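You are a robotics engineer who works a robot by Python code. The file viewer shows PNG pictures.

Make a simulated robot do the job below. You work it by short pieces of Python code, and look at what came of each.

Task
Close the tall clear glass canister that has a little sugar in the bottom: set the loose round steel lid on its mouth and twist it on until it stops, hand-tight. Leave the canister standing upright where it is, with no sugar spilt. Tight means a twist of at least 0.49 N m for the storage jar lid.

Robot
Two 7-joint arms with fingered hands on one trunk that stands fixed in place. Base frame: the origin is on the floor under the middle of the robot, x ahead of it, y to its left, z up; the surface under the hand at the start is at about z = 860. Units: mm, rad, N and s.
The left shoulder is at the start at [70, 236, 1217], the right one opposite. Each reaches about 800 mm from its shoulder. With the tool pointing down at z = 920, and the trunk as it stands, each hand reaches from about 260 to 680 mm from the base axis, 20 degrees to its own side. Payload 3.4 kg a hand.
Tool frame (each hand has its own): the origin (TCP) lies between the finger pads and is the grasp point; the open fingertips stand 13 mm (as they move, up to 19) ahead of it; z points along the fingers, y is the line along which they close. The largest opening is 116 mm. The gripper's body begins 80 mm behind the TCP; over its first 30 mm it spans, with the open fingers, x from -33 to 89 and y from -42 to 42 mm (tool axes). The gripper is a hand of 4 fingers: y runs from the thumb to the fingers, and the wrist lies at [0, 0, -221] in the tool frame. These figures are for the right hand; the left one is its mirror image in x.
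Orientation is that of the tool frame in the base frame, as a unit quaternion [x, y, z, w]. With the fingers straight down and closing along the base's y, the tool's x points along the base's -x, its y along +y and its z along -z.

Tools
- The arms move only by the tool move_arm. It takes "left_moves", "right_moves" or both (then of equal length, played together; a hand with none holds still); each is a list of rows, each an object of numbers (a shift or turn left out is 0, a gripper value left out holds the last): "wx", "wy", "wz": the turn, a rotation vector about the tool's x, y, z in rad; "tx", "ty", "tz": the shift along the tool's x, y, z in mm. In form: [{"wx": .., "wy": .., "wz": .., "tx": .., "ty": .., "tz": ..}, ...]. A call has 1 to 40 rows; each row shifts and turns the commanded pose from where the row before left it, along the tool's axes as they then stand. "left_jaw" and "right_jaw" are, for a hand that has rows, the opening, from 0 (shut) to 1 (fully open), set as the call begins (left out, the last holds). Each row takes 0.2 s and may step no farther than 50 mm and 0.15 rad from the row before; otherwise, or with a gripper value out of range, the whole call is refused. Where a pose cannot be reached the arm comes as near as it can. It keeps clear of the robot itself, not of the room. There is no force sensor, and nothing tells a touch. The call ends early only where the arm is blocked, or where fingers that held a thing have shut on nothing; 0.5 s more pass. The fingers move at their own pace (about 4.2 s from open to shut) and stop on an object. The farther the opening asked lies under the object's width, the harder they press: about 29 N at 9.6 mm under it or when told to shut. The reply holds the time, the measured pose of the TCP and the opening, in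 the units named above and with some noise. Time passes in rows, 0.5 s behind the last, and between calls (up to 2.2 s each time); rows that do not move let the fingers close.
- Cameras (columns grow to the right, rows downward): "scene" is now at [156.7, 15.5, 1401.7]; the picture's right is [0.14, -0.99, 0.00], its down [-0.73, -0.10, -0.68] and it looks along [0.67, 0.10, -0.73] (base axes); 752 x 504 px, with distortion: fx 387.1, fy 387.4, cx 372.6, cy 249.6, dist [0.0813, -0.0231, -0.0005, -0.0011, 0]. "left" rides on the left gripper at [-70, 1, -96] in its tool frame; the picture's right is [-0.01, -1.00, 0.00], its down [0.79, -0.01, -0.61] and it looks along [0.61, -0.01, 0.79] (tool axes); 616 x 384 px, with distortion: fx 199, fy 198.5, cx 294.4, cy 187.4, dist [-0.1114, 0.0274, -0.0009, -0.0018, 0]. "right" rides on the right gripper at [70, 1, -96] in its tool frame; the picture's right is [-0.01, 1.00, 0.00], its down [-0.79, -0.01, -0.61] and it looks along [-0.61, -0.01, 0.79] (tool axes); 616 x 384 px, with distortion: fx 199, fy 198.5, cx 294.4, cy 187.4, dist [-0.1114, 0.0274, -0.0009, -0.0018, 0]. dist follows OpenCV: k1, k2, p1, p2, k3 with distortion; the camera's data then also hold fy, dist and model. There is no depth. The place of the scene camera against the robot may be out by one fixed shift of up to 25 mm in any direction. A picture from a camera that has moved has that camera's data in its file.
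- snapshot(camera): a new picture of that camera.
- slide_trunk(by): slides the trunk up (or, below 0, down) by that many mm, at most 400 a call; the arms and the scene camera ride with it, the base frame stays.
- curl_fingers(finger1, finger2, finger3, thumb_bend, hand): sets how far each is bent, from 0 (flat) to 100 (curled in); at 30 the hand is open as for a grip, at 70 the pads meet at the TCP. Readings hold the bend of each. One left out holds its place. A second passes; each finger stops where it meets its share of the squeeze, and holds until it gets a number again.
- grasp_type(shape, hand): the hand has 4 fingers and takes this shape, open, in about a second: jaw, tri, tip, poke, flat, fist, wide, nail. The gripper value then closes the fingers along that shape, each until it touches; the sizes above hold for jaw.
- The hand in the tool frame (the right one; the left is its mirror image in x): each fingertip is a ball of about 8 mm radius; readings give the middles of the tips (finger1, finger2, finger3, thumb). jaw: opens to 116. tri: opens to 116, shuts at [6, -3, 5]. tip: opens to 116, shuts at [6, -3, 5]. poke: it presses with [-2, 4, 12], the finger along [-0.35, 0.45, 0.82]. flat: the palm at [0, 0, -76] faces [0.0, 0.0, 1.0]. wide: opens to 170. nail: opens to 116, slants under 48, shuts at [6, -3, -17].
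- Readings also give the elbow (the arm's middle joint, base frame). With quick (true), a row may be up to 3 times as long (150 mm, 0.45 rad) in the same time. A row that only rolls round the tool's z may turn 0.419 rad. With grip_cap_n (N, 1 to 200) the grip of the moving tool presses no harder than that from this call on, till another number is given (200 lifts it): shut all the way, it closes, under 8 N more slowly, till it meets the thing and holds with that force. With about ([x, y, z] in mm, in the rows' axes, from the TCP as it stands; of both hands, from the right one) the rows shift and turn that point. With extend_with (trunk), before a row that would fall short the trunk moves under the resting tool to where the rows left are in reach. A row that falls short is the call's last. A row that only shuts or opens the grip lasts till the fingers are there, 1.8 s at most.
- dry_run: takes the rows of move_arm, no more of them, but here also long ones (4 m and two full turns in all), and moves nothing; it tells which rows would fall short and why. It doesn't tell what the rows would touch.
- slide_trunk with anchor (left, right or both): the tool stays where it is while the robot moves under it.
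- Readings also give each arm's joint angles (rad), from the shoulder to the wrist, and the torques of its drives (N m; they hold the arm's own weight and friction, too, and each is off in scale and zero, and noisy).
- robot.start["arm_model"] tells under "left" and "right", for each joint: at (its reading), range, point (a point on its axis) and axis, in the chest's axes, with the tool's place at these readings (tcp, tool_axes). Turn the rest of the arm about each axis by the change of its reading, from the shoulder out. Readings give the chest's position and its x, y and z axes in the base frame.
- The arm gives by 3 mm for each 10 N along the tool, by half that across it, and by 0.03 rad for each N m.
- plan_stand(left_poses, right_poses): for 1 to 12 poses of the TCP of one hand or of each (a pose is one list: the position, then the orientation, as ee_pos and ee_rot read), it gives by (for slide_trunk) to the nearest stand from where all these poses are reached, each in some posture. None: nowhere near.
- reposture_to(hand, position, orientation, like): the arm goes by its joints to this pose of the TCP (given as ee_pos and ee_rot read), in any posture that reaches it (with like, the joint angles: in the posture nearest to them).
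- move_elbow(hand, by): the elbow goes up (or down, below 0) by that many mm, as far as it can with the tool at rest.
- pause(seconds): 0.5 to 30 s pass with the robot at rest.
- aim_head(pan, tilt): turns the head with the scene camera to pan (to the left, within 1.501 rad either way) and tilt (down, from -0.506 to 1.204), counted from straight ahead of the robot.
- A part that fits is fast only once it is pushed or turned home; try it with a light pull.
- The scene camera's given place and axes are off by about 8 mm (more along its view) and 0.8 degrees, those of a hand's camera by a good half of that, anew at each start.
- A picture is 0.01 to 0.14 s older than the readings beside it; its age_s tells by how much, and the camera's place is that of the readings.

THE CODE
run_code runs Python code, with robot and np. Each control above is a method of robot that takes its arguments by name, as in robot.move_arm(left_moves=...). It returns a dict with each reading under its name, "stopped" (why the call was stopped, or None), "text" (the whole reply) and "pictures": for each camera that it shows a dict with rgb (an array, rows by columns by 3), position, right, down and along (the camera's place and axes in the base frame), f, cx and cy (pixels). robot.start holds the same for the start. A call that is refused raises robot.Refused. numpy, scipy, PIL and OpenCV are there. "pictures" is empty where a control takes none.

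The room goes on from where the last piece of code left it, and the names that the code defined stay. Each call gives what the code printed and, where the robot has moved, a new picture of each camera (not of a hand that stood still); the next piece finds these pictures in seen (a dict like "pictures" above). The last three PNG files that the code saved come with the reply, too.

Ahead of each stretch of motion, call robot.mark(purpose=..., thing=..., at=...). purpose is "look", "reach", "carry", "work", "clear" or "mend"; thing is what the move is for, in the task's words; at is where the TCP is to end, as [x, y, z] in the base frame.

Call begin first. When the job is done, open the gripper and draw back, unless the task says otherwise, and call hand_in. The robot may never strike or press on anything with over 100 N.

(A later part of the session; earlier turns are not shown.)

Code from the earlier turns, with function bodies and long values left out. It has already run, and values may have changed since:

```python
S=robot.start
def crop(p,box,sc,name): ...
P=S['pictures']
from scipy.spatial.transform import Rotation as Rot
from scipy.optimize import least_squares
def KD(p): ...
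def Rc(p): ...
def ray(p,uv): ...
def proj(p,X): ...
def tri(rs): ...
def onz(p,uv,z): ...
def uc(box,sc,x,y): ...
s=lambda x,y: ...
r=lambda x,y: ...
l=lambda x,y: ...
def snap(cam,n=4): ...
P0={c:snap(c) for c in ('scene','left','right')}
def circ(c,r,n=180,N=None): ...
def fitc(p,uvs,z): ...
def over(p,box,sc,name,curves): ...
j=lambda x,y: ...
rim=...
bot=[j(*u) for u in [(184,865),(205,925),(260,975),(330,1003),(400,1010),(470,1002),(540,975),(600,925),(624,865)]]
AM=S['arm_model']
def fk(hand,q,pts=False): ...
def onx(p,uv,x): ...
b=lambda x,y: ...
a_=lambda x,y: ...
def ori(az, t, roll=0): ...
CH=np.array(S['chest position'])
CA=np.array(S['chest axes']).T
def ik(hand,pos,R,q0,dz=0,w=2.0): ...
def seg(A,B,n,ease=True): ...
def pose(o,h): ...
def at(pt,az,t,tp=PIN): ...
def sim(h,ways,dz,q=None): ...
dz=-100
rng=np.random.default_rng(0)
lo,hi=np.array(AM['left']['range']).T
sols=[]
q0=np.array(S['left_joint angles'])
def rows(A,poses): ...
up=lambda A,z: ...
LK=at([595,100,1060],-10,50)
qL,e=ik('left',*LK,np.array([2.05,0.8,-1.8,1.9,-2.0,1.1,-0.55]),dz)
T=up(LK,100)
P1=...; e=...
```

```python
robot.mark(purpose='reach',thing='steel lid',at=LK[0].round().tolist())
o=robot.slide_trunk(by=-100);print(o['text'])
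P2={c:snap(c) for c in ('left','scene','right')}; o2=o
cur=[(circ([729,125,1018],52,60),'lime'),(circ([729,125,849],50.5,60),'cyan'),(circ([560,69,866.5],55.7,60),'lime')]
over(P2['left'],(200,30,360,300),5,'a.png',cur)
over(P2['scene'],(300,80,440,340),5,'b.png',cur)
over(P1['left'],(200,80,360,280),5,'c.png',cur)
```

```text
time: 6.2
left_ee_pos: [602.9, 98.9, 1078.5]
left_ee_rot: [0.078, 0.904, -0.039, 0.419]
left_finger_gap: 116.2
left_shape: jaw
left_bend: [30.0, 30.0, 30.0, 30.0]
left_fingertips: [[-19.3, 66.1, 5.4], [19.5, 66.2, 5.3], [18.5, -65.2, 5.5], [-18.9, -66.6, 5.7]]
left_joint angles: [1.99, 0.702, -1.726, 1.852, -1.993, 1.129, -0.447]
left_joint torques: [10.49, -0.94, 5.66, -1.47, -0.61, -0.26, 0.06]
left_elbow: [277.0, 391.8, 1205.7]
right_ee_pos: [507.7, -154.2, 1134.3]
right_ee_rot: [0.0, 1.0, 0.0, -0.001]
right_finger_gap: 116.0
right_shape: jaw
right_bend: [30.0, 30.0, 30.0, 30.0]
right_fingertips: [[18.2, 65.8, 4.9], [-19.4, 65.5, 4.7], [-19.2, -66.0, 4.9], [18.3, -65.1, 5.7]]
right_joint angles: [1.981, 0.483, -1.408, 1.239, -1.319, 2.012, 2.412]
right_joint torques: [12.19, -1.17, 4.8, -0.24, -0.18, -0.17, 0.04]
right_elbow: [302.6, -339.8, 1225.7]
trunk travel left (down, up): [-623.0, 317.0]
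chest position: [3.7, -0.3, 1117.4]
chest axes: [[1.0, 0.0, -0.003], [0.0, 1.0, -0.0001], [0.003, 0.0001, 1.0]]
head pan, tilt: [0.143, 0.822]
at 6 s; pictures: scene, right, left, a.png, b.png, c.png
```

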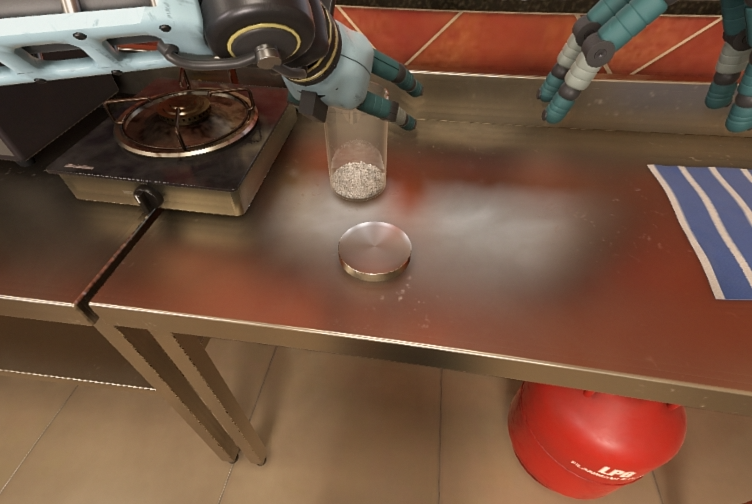

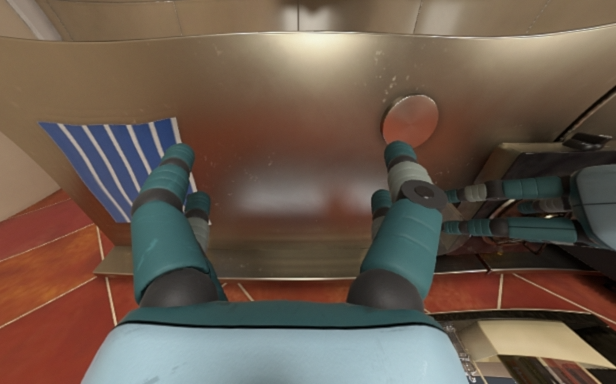

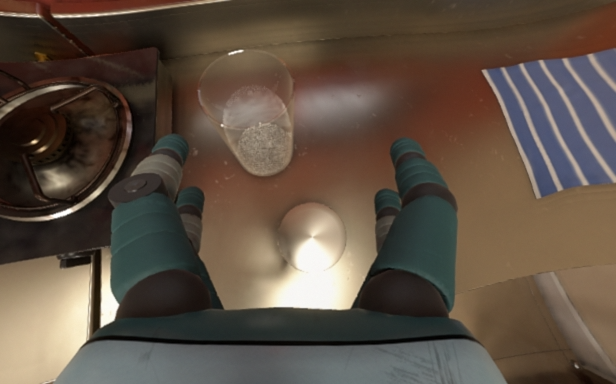

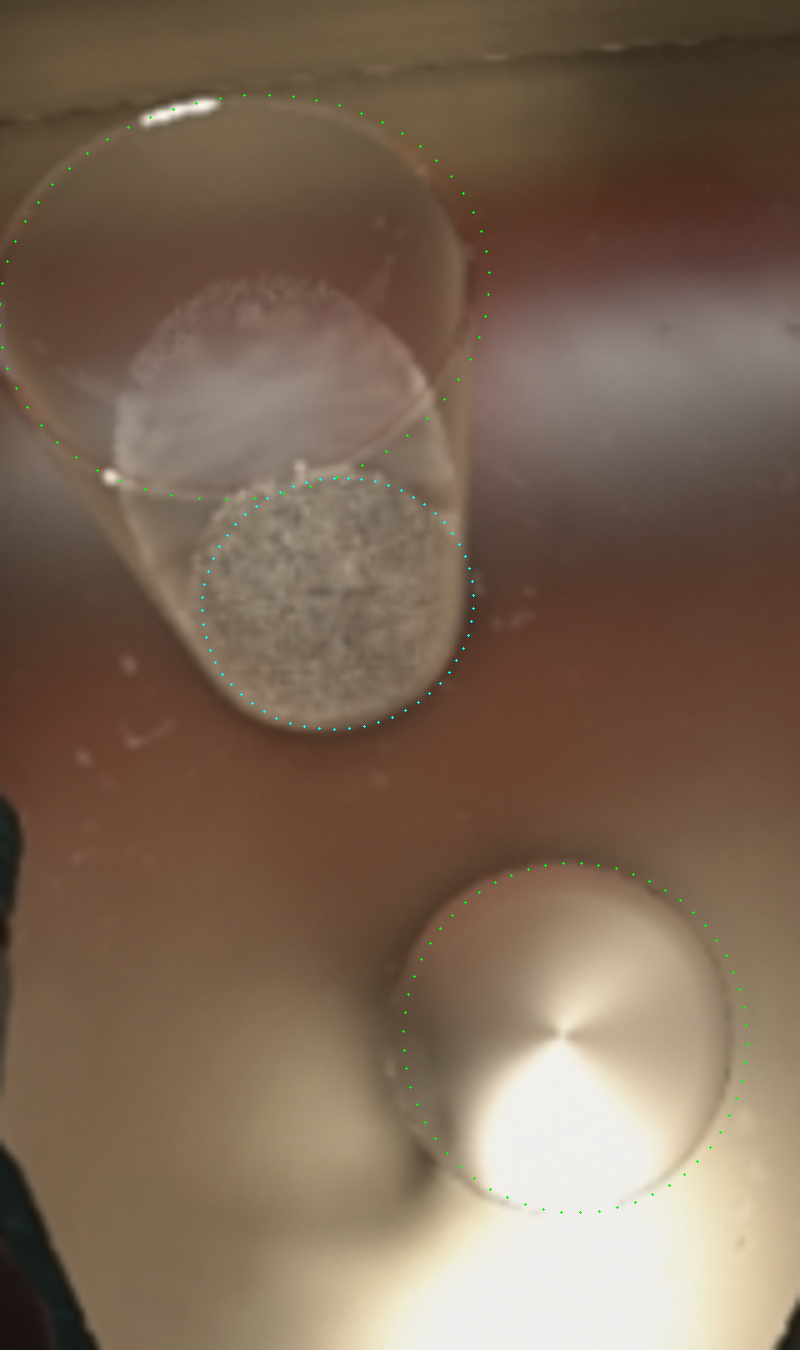

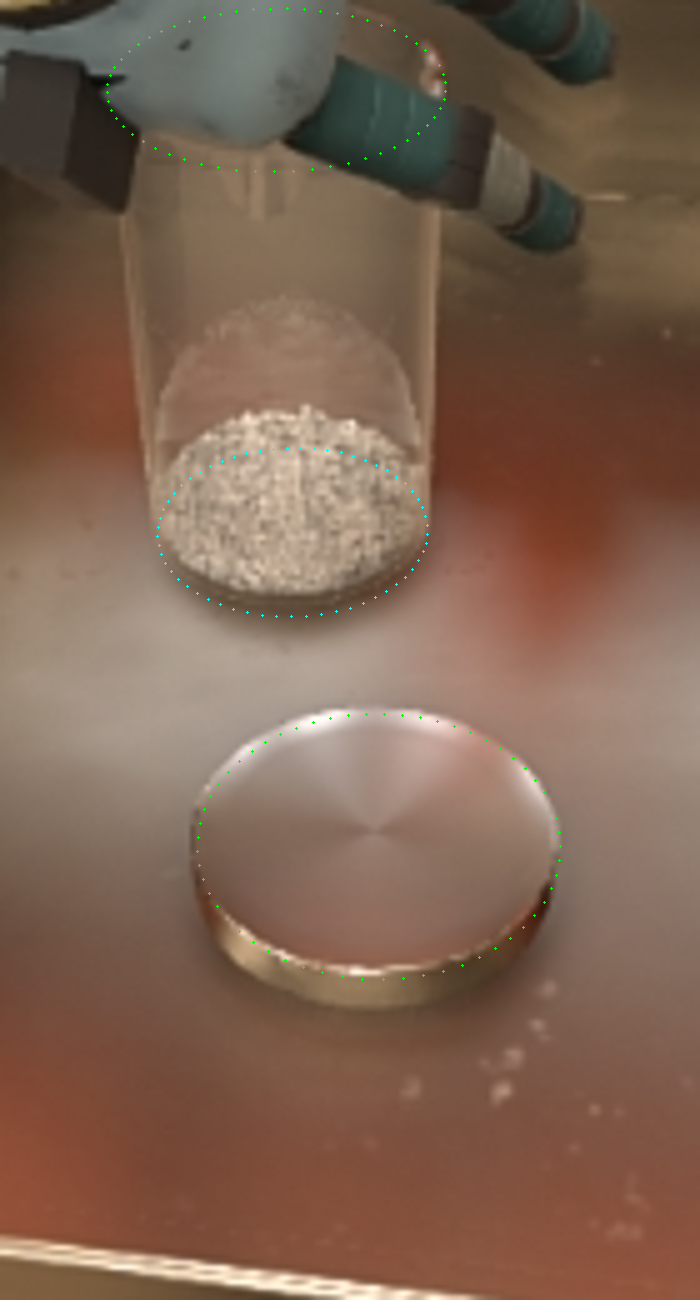

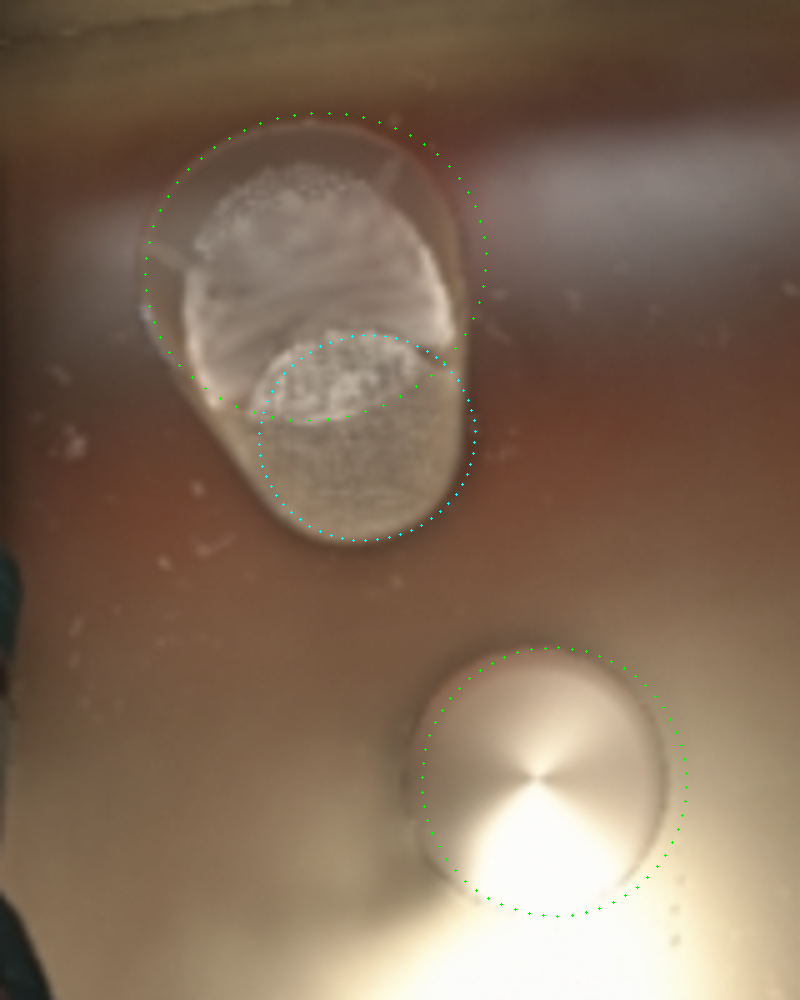

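```python
CMD={'left':pose(o2,'left'),'right':pose(o2,'right')}
CMD['left']=(CMD['left'][0],LK[1])
LOG=[]
def show(o,hs=('left','right')):
    print('t',o['time'],'stopped',o['stopped'],'chest',o['chest position'])
    for h in hs:
        p,R=pose(o,h)
        print(h,p,'err',(p-CMD[h][0]).round(1),np.degrees(Rot.from_matrix(R@CMD[h][1].T).as_rotvec()).round(2),'gap',o[h+'_finger_gap'],'bend',o[h+'_bend'])
        print('   tips',o[h+'_fingertips']);print('   q',o[h+'_joint angles'],'tau',o[h+'_joint torques'])
def mv(left=None,right=None,dry=False,**kw):
    a={}
    if left: a['left_moves']=rows(CMD['left'],left)
    if right: a['right_moves']=rows(CMD['right'],right)
    if dry: print(robot.dry_run(**a)['text']);return
    o=robot.move_arm(**a,**kw)
    if left: CMD['left']=left[-1]
    if right: CMD['right']=right[-1]
    LOG.append(o);show(o,[h for h,v in (('left',left),('right',right)) if v])
    if o['stopped']: print(o['text'])
    return o
Z3=[0,0,0]
LP=at([561,71,895],-10,50); RW=at([655,-125,985],50,75,Z3)
pl=seg(CMD['left'],LP,15); pr=seg(CMD['right'],RW,15)
mv(pl,pr,dry=True)
mv(pl[-1:]+[at([561,71,858],-10,50),at([565,75,1060],0,50),at([729,127,1050],30,50),at([729,127,1012],30,50),at([729,127,1012],-10,50),at([729,127,1012],-52,50)],pr[-1:]*2+[at([660,40,940],42,75,Z3)]+[at([729,127,932],40,75,Z3)]*4,dry=True)
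```

```text
every row is in reach
left fingertips at the last pose, as now bent (base frame): [[597.0, 131.0, 923.0], [573.0, 135.0, 894.0], [550.0, 5.0, 894.0], [574.0, 1.0, 923.0]]
right fingertips at the last pose, as now bent (base frame): [[603.0, -83.0, 967.0], [610.0, -75.0, 1004.0], [711.0, -160.0, 1004.0], [705.0, -168.0, 967.0]]
every row is in reach
left fingertips at the last pose, as now bent (base frame): [[796.0, 148.0, 1040.0], [781.0, 167.0, 1011.0], [677.0, 86.0, 1011.0], [692.0, 67.0, 1040.0]]
right fingertips at the last pose, as now bent (base frame): [[686.0, 177.0, 914.0], [693.0, 183.0, 951.0], [778.0, 82.0, 951.0], [771.0, 76.0, 914.0]]
at 6 s; pictures: scene
```

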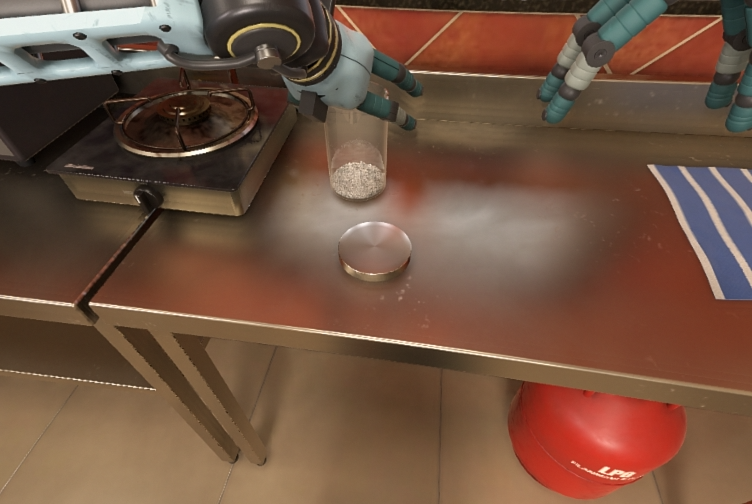

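```python
robot.mark(purpose='reach',thing='steel lid',at=LP[0].round().tolist())
o=robot.grasp_type(shape='wide',hand='left');show(o,['left'])
o=robot.grasp_type(shape='wide',hand='right');show(o,['right'])
print(max(np.linalg.norm([r_['wx'],r_['wy'],r_['wz']]) for r_ in rows(CMD['right'],pr)))
o3=mv(pl,pr,left_jaw=0.8,right_jaw=0.84)
P3={c:snap(c) for c in ('left','scene','right')}
over(P3['left'],(150,60,460,320),4,'a.png',cur)
over(P3['right'],(100,60,400,320),4,'b.png',cur)
over(P3['scene'],(280,150,480,330),5,'c.png',cur)
```

```text
t 7.1 stopped None chest [3.9, -0.3, 1117.4]
left [ 604.1   98.4 1078.4] err [ 1.2 -0.5 -0.1] [-0.25  0.29 -0.  ] gap 169.1 bend [0.0, 0.0, 0.0, 3.0]
   tips [[-18.8, 94.0, -12.6], [19.4, 93.8, -13.0], [18.9, -94.7, -13.8], [-19.0, -92.6, -12.9]]
   q [1.988, 0.702, -1.726, 1.852, -1.995, 1.127, -0.445] tau [11.21, -0.82, 5.65, -1.29, -0.56, -0.18, 0.05]
t 8.0 stopped None chest [3.9, -0.3, 1117.4]
right [ 507.3 -153.9 1135.3] err [-0.4  0.3  1. ] [0. 0. 0.] gap 167.8 bend [0.0, 0.0, 0.0, 0.0]
   tips [[18.9, 91.9, -12.4], [-19.1, 92.2, -12.4], [-18.8, -91.3, -11.8], [19.3, -93.5, -12.6]]
   q [1.979, 0.483, -1.41, 1.239, -1.321, 2.011, 2.412] tau [12.55, -1.5, 5.51, -0.39, -0.08, -0.13, 0.0]
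0.12808535551437328
t 12.4 stopped None chest [3.9, -1.6, 1116.7]
left [569.6  70.6 912.5] err [ 0.3  1.1 -0.3] [-0.25  0.29 -0.  ] gap 136.2 bend [20.0, 20.0, 20.0, 31.0]
   tips [[-19.5, 76.2, -1.6], [18.8, 76.2, -1.6], [18.9, -76.2, -0.5], [-18.9, -75.6, -1.1]]
   q [1.7, 0.641, -1.901, 1.995, -2.496, 1.084, -0.042] tau [11.09, 0.14, 5.61, -0.42, -0.53, 0.05, 0.02]
right [ 654.6 -126.4  987.4] err [-0.4 -1.4  2.4] [-0.06  0.12 -0.06] gap 141.8 bend [16.0, 16.0, 16.0, 31.0]
   tips [[19.3, 78.7, -3.0], [-19.9, 79.2, -3.1], [-18.4, -79.2, -3.0], [18.9, -79.5, -4.3]]
   q [1.117, 0.902, -1.161, 1.553, -1.101, 0.412, 0.791] tau [12.29, 0.97, 6.75, 2.22, 0.07, -0.65, 0.02]
at 12 s; pictures: scene, right, left, a.png, b.png, c.png
```

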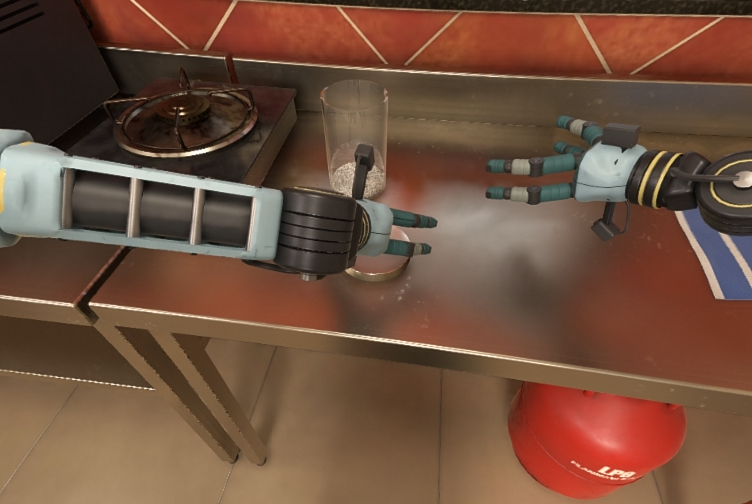

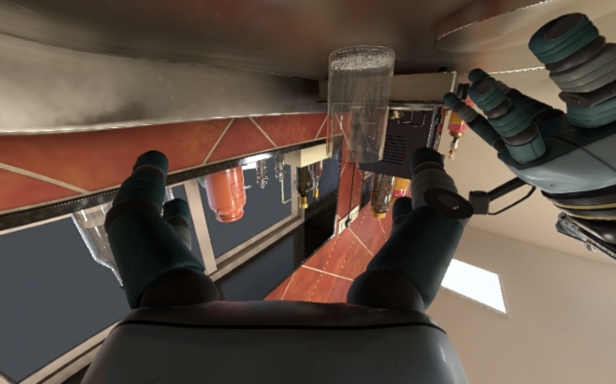

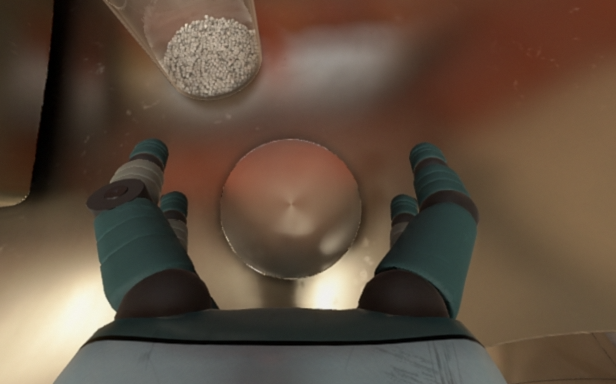

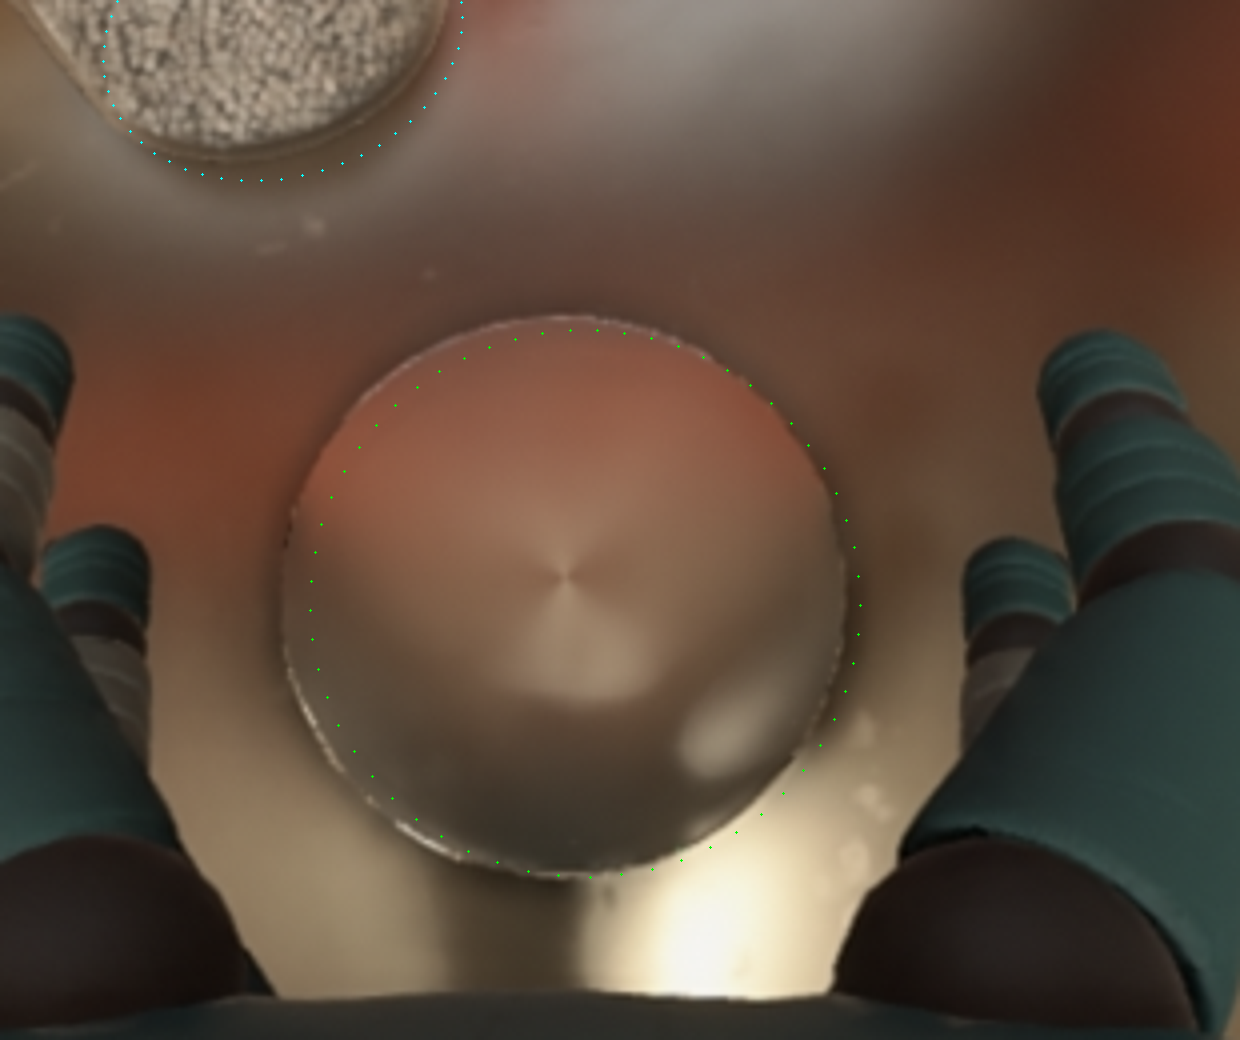

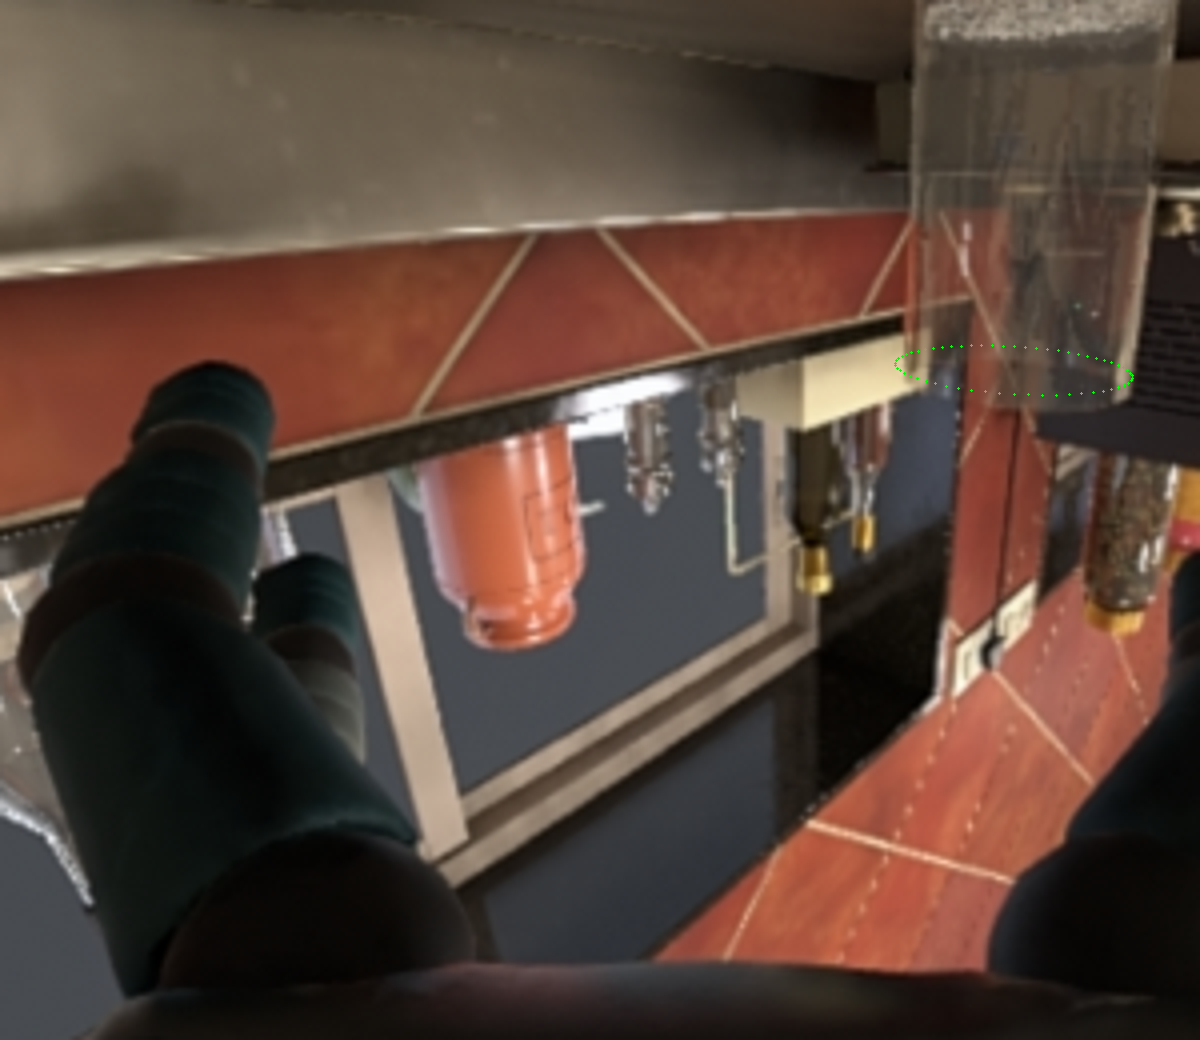

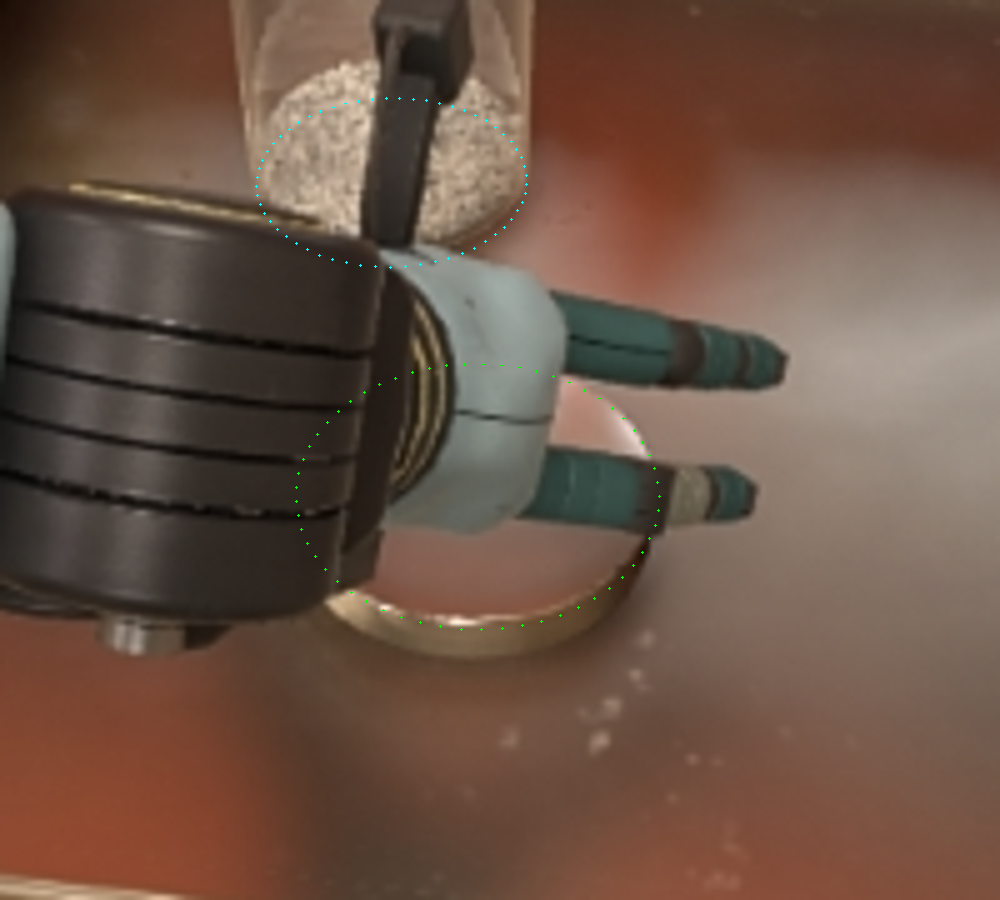

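```python
def tipsW(o,h): p,R=pose(o,h); return np.array(o[h+'_fingertips'])@R.T+p
def balls(p,X,col='yellow',r=8): return [(circ(x,r,24,N=(x-p['position'])/np.linalg.norm(x-p['position'])),col) for x in X]
over(P3['left'],(110,120,470,250),4,'a.png',balls(P3['left'],tipsW(o3,'left')))
over(P3['right'],(310,0,616,200),5,'b.png',balls(P3['right'],tipsW(o3,'left'))+balls(P3['right'],tipsW(o3,'right')))
over(P3['scene'],(300,60,620,310),5,'c.png',balls(P3['scene'],tipsW(o3,'left'))+balls(P3['scene'],tipsW(o3,'right')))
```

```text
at 12 s; pictures: a.png, b.png, c.png
```

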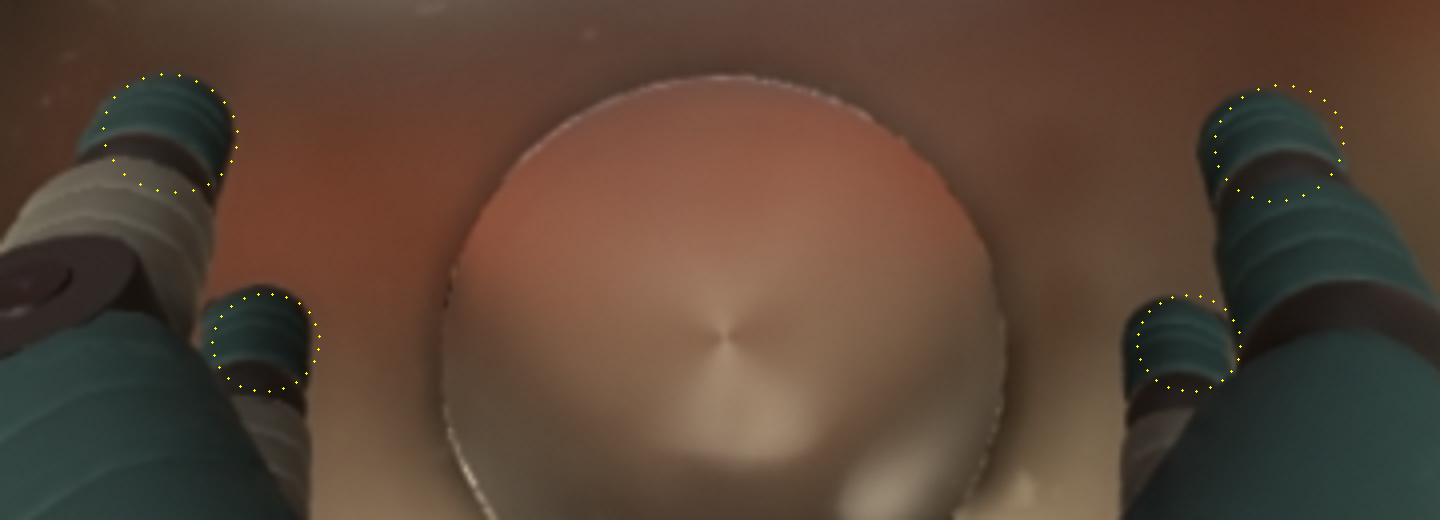

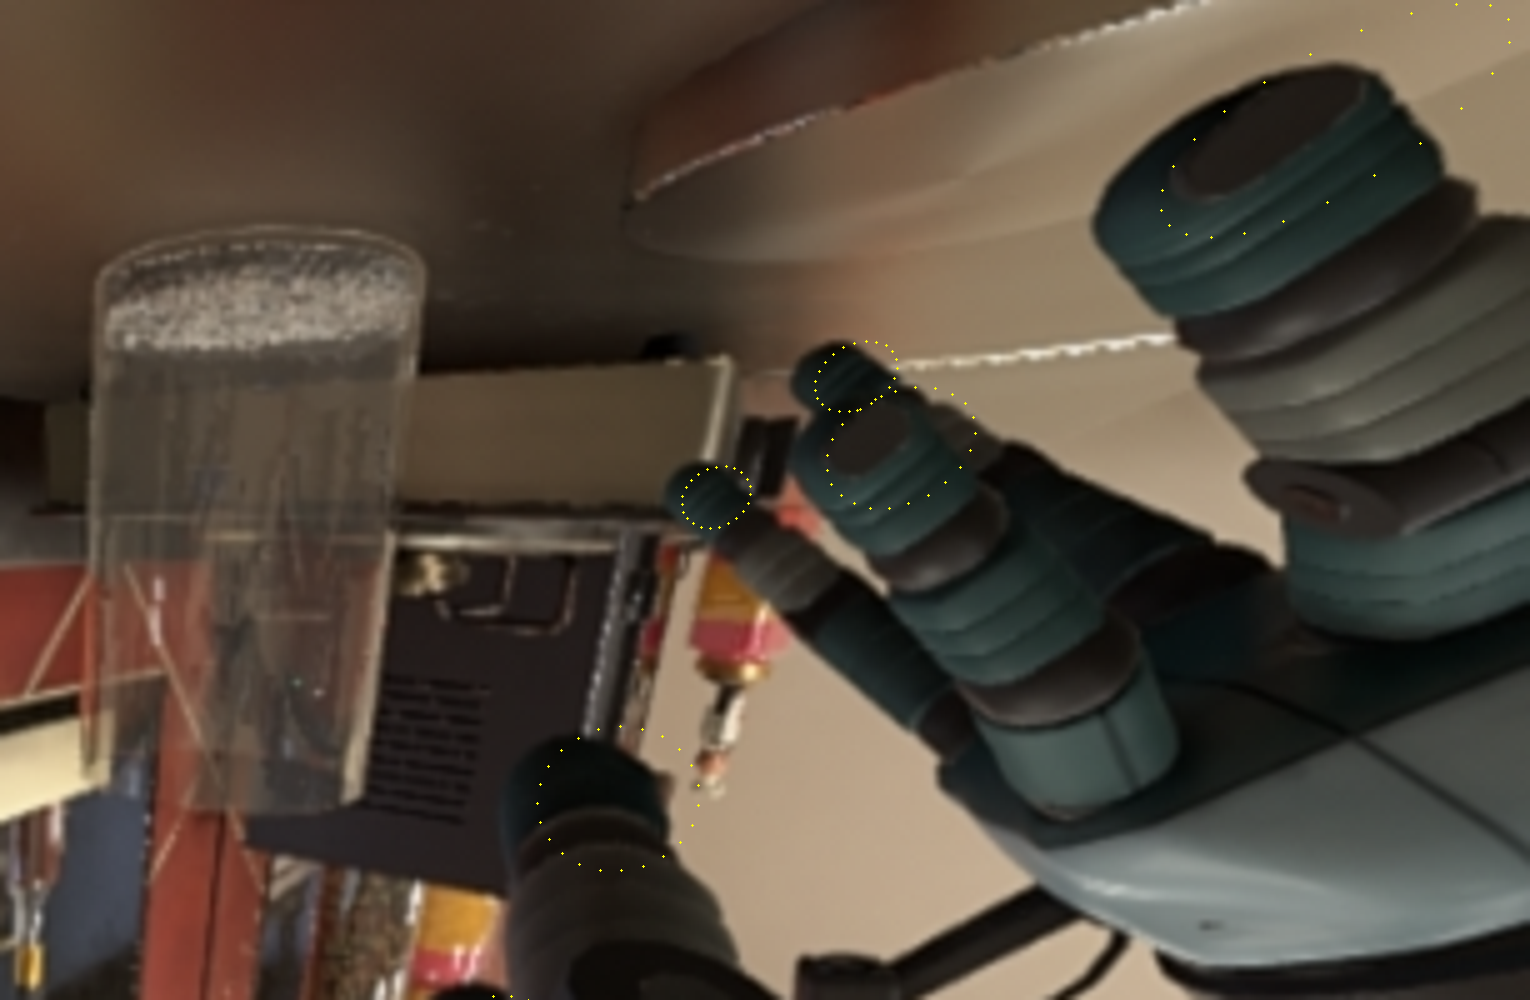

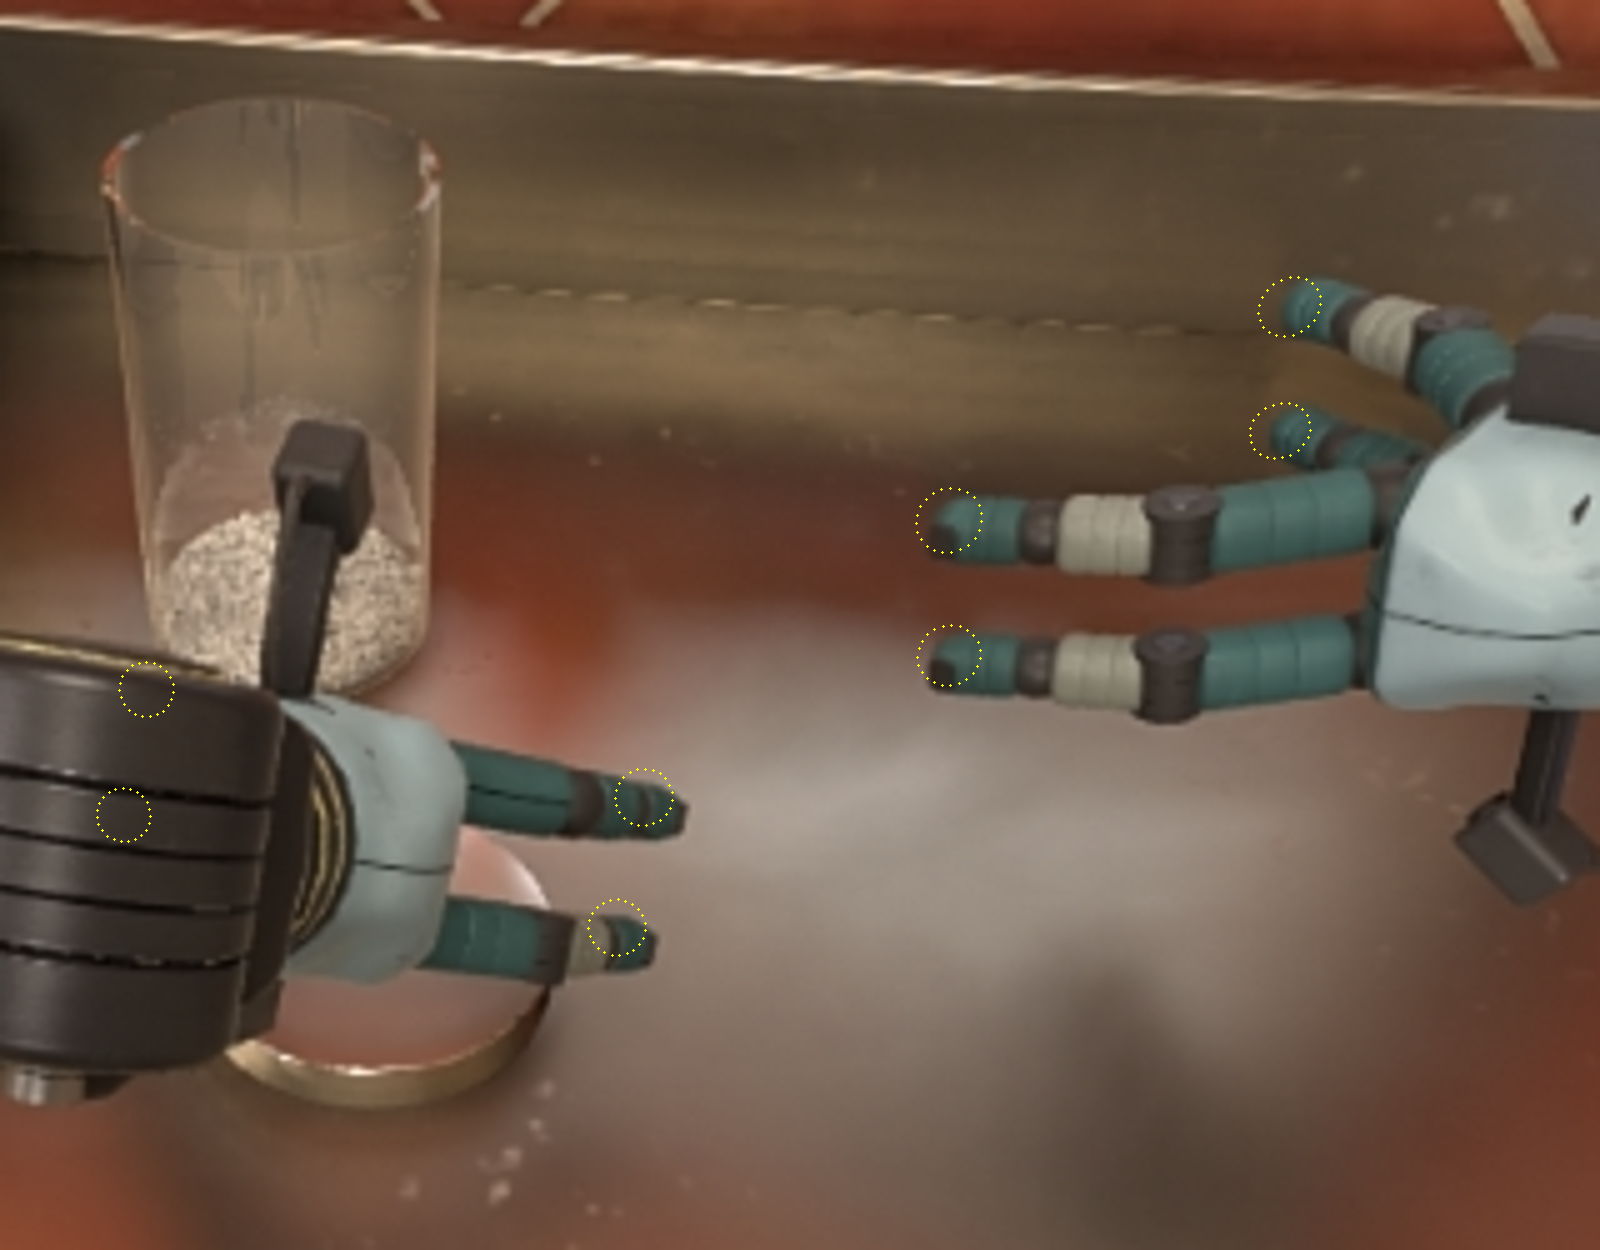

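```python
def C(box,sc,pts): return [uc(box,sc,*u) for u in pts]
V={'s0':('scene',P0['scene']),'l0':('left',P0['left']),'r0':('right',P0['right']),'l1':('left',P1['left']),'l2':('left',P2['left']),'s2':('scene',P2['scene']),'l3':('left',P3['left']),'r3':('right',P3['right']),'s3':('scene',P3['scene'])}
PT=[('s0','lid',s(372,843)),('r0','lid',r(305,297)),('l0','lid',l(397,343)),('l1','lid',uc((200,80),5,538,778)),('l2','lid',uc((200,30),5,561,1036)),('s2','lid',uc((300,80),5,373,829)),('l3','lid',uc((150,60),4,565,578)),
('s0',0,s(527,985)),('r0',0,r(167,173)),('l0',0,l(511,533)),('s0',1,s(485,1083)),('r0',1,r(209,66)),('l0',1,l(431,681)),('s0',2,s(496,1051)),('r0',2,r(198,101)),('l0',2,l(455,633)),
('s3',0,uc((280,150),5,647,638)),('s3',1,uc((280,150),5,600,741)),('s3',2,uc((280,150),5,612,706))]
tl,tr=tipsW(o3,'left'),tipsW(o3,'right')
KN=[('l3',tl[0],uc((110,120),4,163,133)),('l3',tl[1],uc((110,120),4,257,338)),('l3',tl[2],uc((110,120),4,1178,344)),('l3',tl[3],uc((110,120),4,1267,146)),
('s3',tl[3],uc((300,60),5,657,811)),('s3',tl[2],uc((300,60),5,628,942)),('s3',tr[1],uc((300,60),5,962,531)),('s3',tr[0],uc((300,60),5,960,665)),('s3',tr[2],uc((300,60),5,1311,312)),('s3',tr[3],uc((300,60),5,1298,435)),
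('r3',tl[0],uc((310,0),5,702,492)),('r3',tl[1],uc((310,0),5,833,377)),('r3',tl[3],uc((310,0),5,866,447)),('r3',tr[0],uc((310,0),5,585,806))]
CI=[('s0','rim',rim),('s0','bot',bot),
('l2','rim',C((200,30),5,[(255,94),(180,104),(80,152),(15,225),(20,395),(70,455),(160,496),(230,498),(380,440),(440,370),(468,280),(450,195),(400,140),(330,105)])),
('l1','rim',C((200,80),5,[(310,120),(230,136),(165,192),(137,270),(400,143),(455,210)])),
('s3','rim',C((300,60),5,[(103,180),(125,138),(200,104),(280,96),(360,107),(420,135),(441,175),(420,213),(350,245),(270,253),(190,243),(125,213)])),
('l3','lid',C((150,60),4,[(565,314),(440,342),(360,400),(292,510),(282,600),(300,712),(400,828),(460,860),(570,879),(700,843),(790,762),(838,660),(846,590),(825,485),(772,402),(655,330)])),
('l3','bot',C((150,60),4,[(120,125),(170,153),(230,162),(300,152),(360,126),(415,78)])),
('r3','bot',C((310,0),5,[(105,268),(160,240),(230,227),(300,224),(370,230),(415,246)])),
('r3','rim',C((310,0),5,[(85,783),(190,809),(280,814),(340,807)])),
('r3','lid',C((310,0),5,[(640,195),(700,163),(800,120),(950,75),(1100,32),(630,228),(700,257),(780,262)])),
('r3','lidb',C((310,0),5,[(660,98),(730,55),(830,12)])),
('s2','lidb',C((300,80),5,[(240,968),(300,998),(375,1009),(450,997),(510,967)])),
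('s2','lid',C((300,80),5,[(192,840),(225,770),(300,720),(375,708),(460,722),(530,770),(559,840),(525,920),(450,963),(370,974),(290,960),(225,920)]))]
def corr(p,v):
    q=dict(p);R=Rc(p);q['position']=np.array(p['position'])+R.T@v[:3]
    R2=Rot.from_rotvec(np.radians(v[3:])).as_matrix().T@R;q['right'],q['down'],q['along']=R2;return q
def cres(p,uvs,c,r_,N=None):
    U=proj(p,circ(c,r_,361,N));out=[]
    for u in uvs:
        i=np.argmin(np.linalg.norm(U[:-1]-u,axis=1));t=U[i+1]-U[i-1 if i else -2];t/=np.linalg.norm(t);d=u-U[i];out.append(d[0]*t[1]-d[1]*t[0])
    return np.array(out)
names=list(V)
def unpack(x):
    cam=dict(zip(['scene','left','right'],x[:18].reshape(3,6)));g=x[18:34];pv=x[34:].reshape(-1,6)
    return cam,g,{n:corr(corr(V[n][1],cam[V[n][0]]),pv[i]) for i,n in enumerate(names)},pv
def res(x):
    cam,g,W,pv=unpack(x);lx,ly,lz,lr,jx,jy,jz,jr,zc,jb=g[:10];sp=g[10:].reshape(3,2);out=[]
    for n,k,u in PT: out+=list((proj(W[n],[lx,ly,lz] if k=='lid' else [*sp[k],zc])[0]-u)/.4)
    for n,X,u in KN: out+=list((proj(W[n],X)[0]-u)/1.2)
    for n,k,us in CI:
        c,r_={'rim':([jx,jy,jz],jr),'bot':([jx,jy,zc+1.5],jb),'lid':([lx,ly,lz-.5],lr),'lidb':([lx,ly,zc],lr)}[k];out+=list(cres(W[n],np.array(us),c,r_)/.7)
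    out+=list(cam['scene']/[12,12,12,.8,.8,.8])+list(cam['left']/[3,3,3,.4,.4,.4])+list(cam['right']/[3,3,3,.4,.4,.4])+list((pv/[.5,.5,.5,.1,.1,.1]).ravel())
    return np.array(out)
x0=np.r_[np.zeros(18),560,69,867,55.7,729,125,1020,52,849,50.5,520,12,482,22,494,20,np.zeros(6*len(names))]
B=least_squares(res,x0,loss='soft_l1');cam,g,W,pv=unpack(B.x)
sd=np.sqrt(np.diag(np.linalg.inv(B.jac.T@B.jac)))
print(cam,'\n',g[:10],'\n',sd[18:28],B.fun.std(),np.abs(B.fun).max());print(pv)
```

```text
{'scene': array([-0.073, -5.58 , 12.423, -0.02 , -0.047, -0.154]), 'left': array([ 1.107,  0.365, -0.53 ,  0.032,  0.388, -0.168]), 'right': array([ 0.773, -0.552, -2.969, -0.298,  0.374,  0.24 ])} 
 [ 560.624   71.567  876.065   54.526  723.137  124.677 1025.28    49.561
  860.162   48.708] 
 [0.434 0.444 0.742 0.3   0.842 0.653 0.726 0.294 0.8   0.597] 0.5706343788117922 2.6340359972175564
[[ 0.058 -0.153 -0.015  0.045  0.014 -0.031]
 [-0.031 -0.026 -0.04   0.01   0.005 -0.008]
 [ 0.262  0.048 -0.04  -0.004  0.096  0.05 ]
 [ 0.303  0.097  0.008 -0.03   0.078  0.006]
 [ 0.03  -0.054 -0.033  0.033 -0.018 -0.005]
 [-0.069  0.014  0.023 -0.004 -0.034  0.004]
 [-0.258 -0.005  0.05  -0.009 -0.033 -0.003]
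 [-0.233 -0.063 -0.018 -0.011 -0.061 -0.033]
 [ 0.011  0.127  0.007 -0.04   0.019  0.023]]
at 12 s; pictures: none, as the robot has not moved
```

```python
CAM={k:v.copy() for k,v in cam.items()}
def look(c,n=3): return corr(snap(c,n),CAM[c])
LID=g[:3].copy();LR=g[3];JAR=g[4:6].copy();JZ=g[6];JR=g[7];ZC=g[8]
CMD['left']=pose(o3,'left');CMD['right']=pose(o3,'right')
dirv=lambda az:np.array([np.cos(np.radians(az)),np.sin(np.radians(az)),0])
G=at(np.r_[LID[:2],869.6]+5*dirv(-10),-10,50)
robot.mark(purpose='reach',thing='steel lid',at=G[0].round().tolist())
o=mv(seg(CMD['left'],G,5),left_jaw=0.735)
print(tipsW(o,'left'))
pL=look('left');pR=look('right')
cur=[(circ([*JAR,JZ],JR,60),'lime'),(circ([*JAR,ZC],JR,60),'cyan'),(circ(LID,LR,90),'lime'),(circ([*LID[:2],ZC],LR,90),'cyan')]
over(pL,(110,100,470,320),4,'a.png',cur+balls(pL,tipsW(o,'left')))
over(pR,(310,0,616,200),4,'b.png',cur+balls(pR,tipsW(o,'left')))
```

```text
t 13.7 stopped None chest [4.0, -1.5, 1116.7]
left [574.7  68.5 886.5] err [ 0.9 -0.7 -0.9] [ 0.38 -0.18 -0.07] gap 120.4 bend [25.0, 25.0, 25.0, 26.0]
   tips [[-19.3, 71.2, 2.2], [19.1, 70.8, 1.9], [18.4, -71.1, 1.5], [-19.7, -70.9, 2.7]]
   q [1.644, 0.613, -1.922, 1.95, -2.569, 1.066, -0.016] tau [11.34, -0.29, 5.36, -0.19, -0.69, 0.1, 0.08]
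[[600.987 136.047 900.398]
 [576.479 140.204 871.125]
 [551.796   0.465 870.921]
 [576.76   -3.97  899.385]]
at 14 s; pictures: scene, left, a.png, b.png
```

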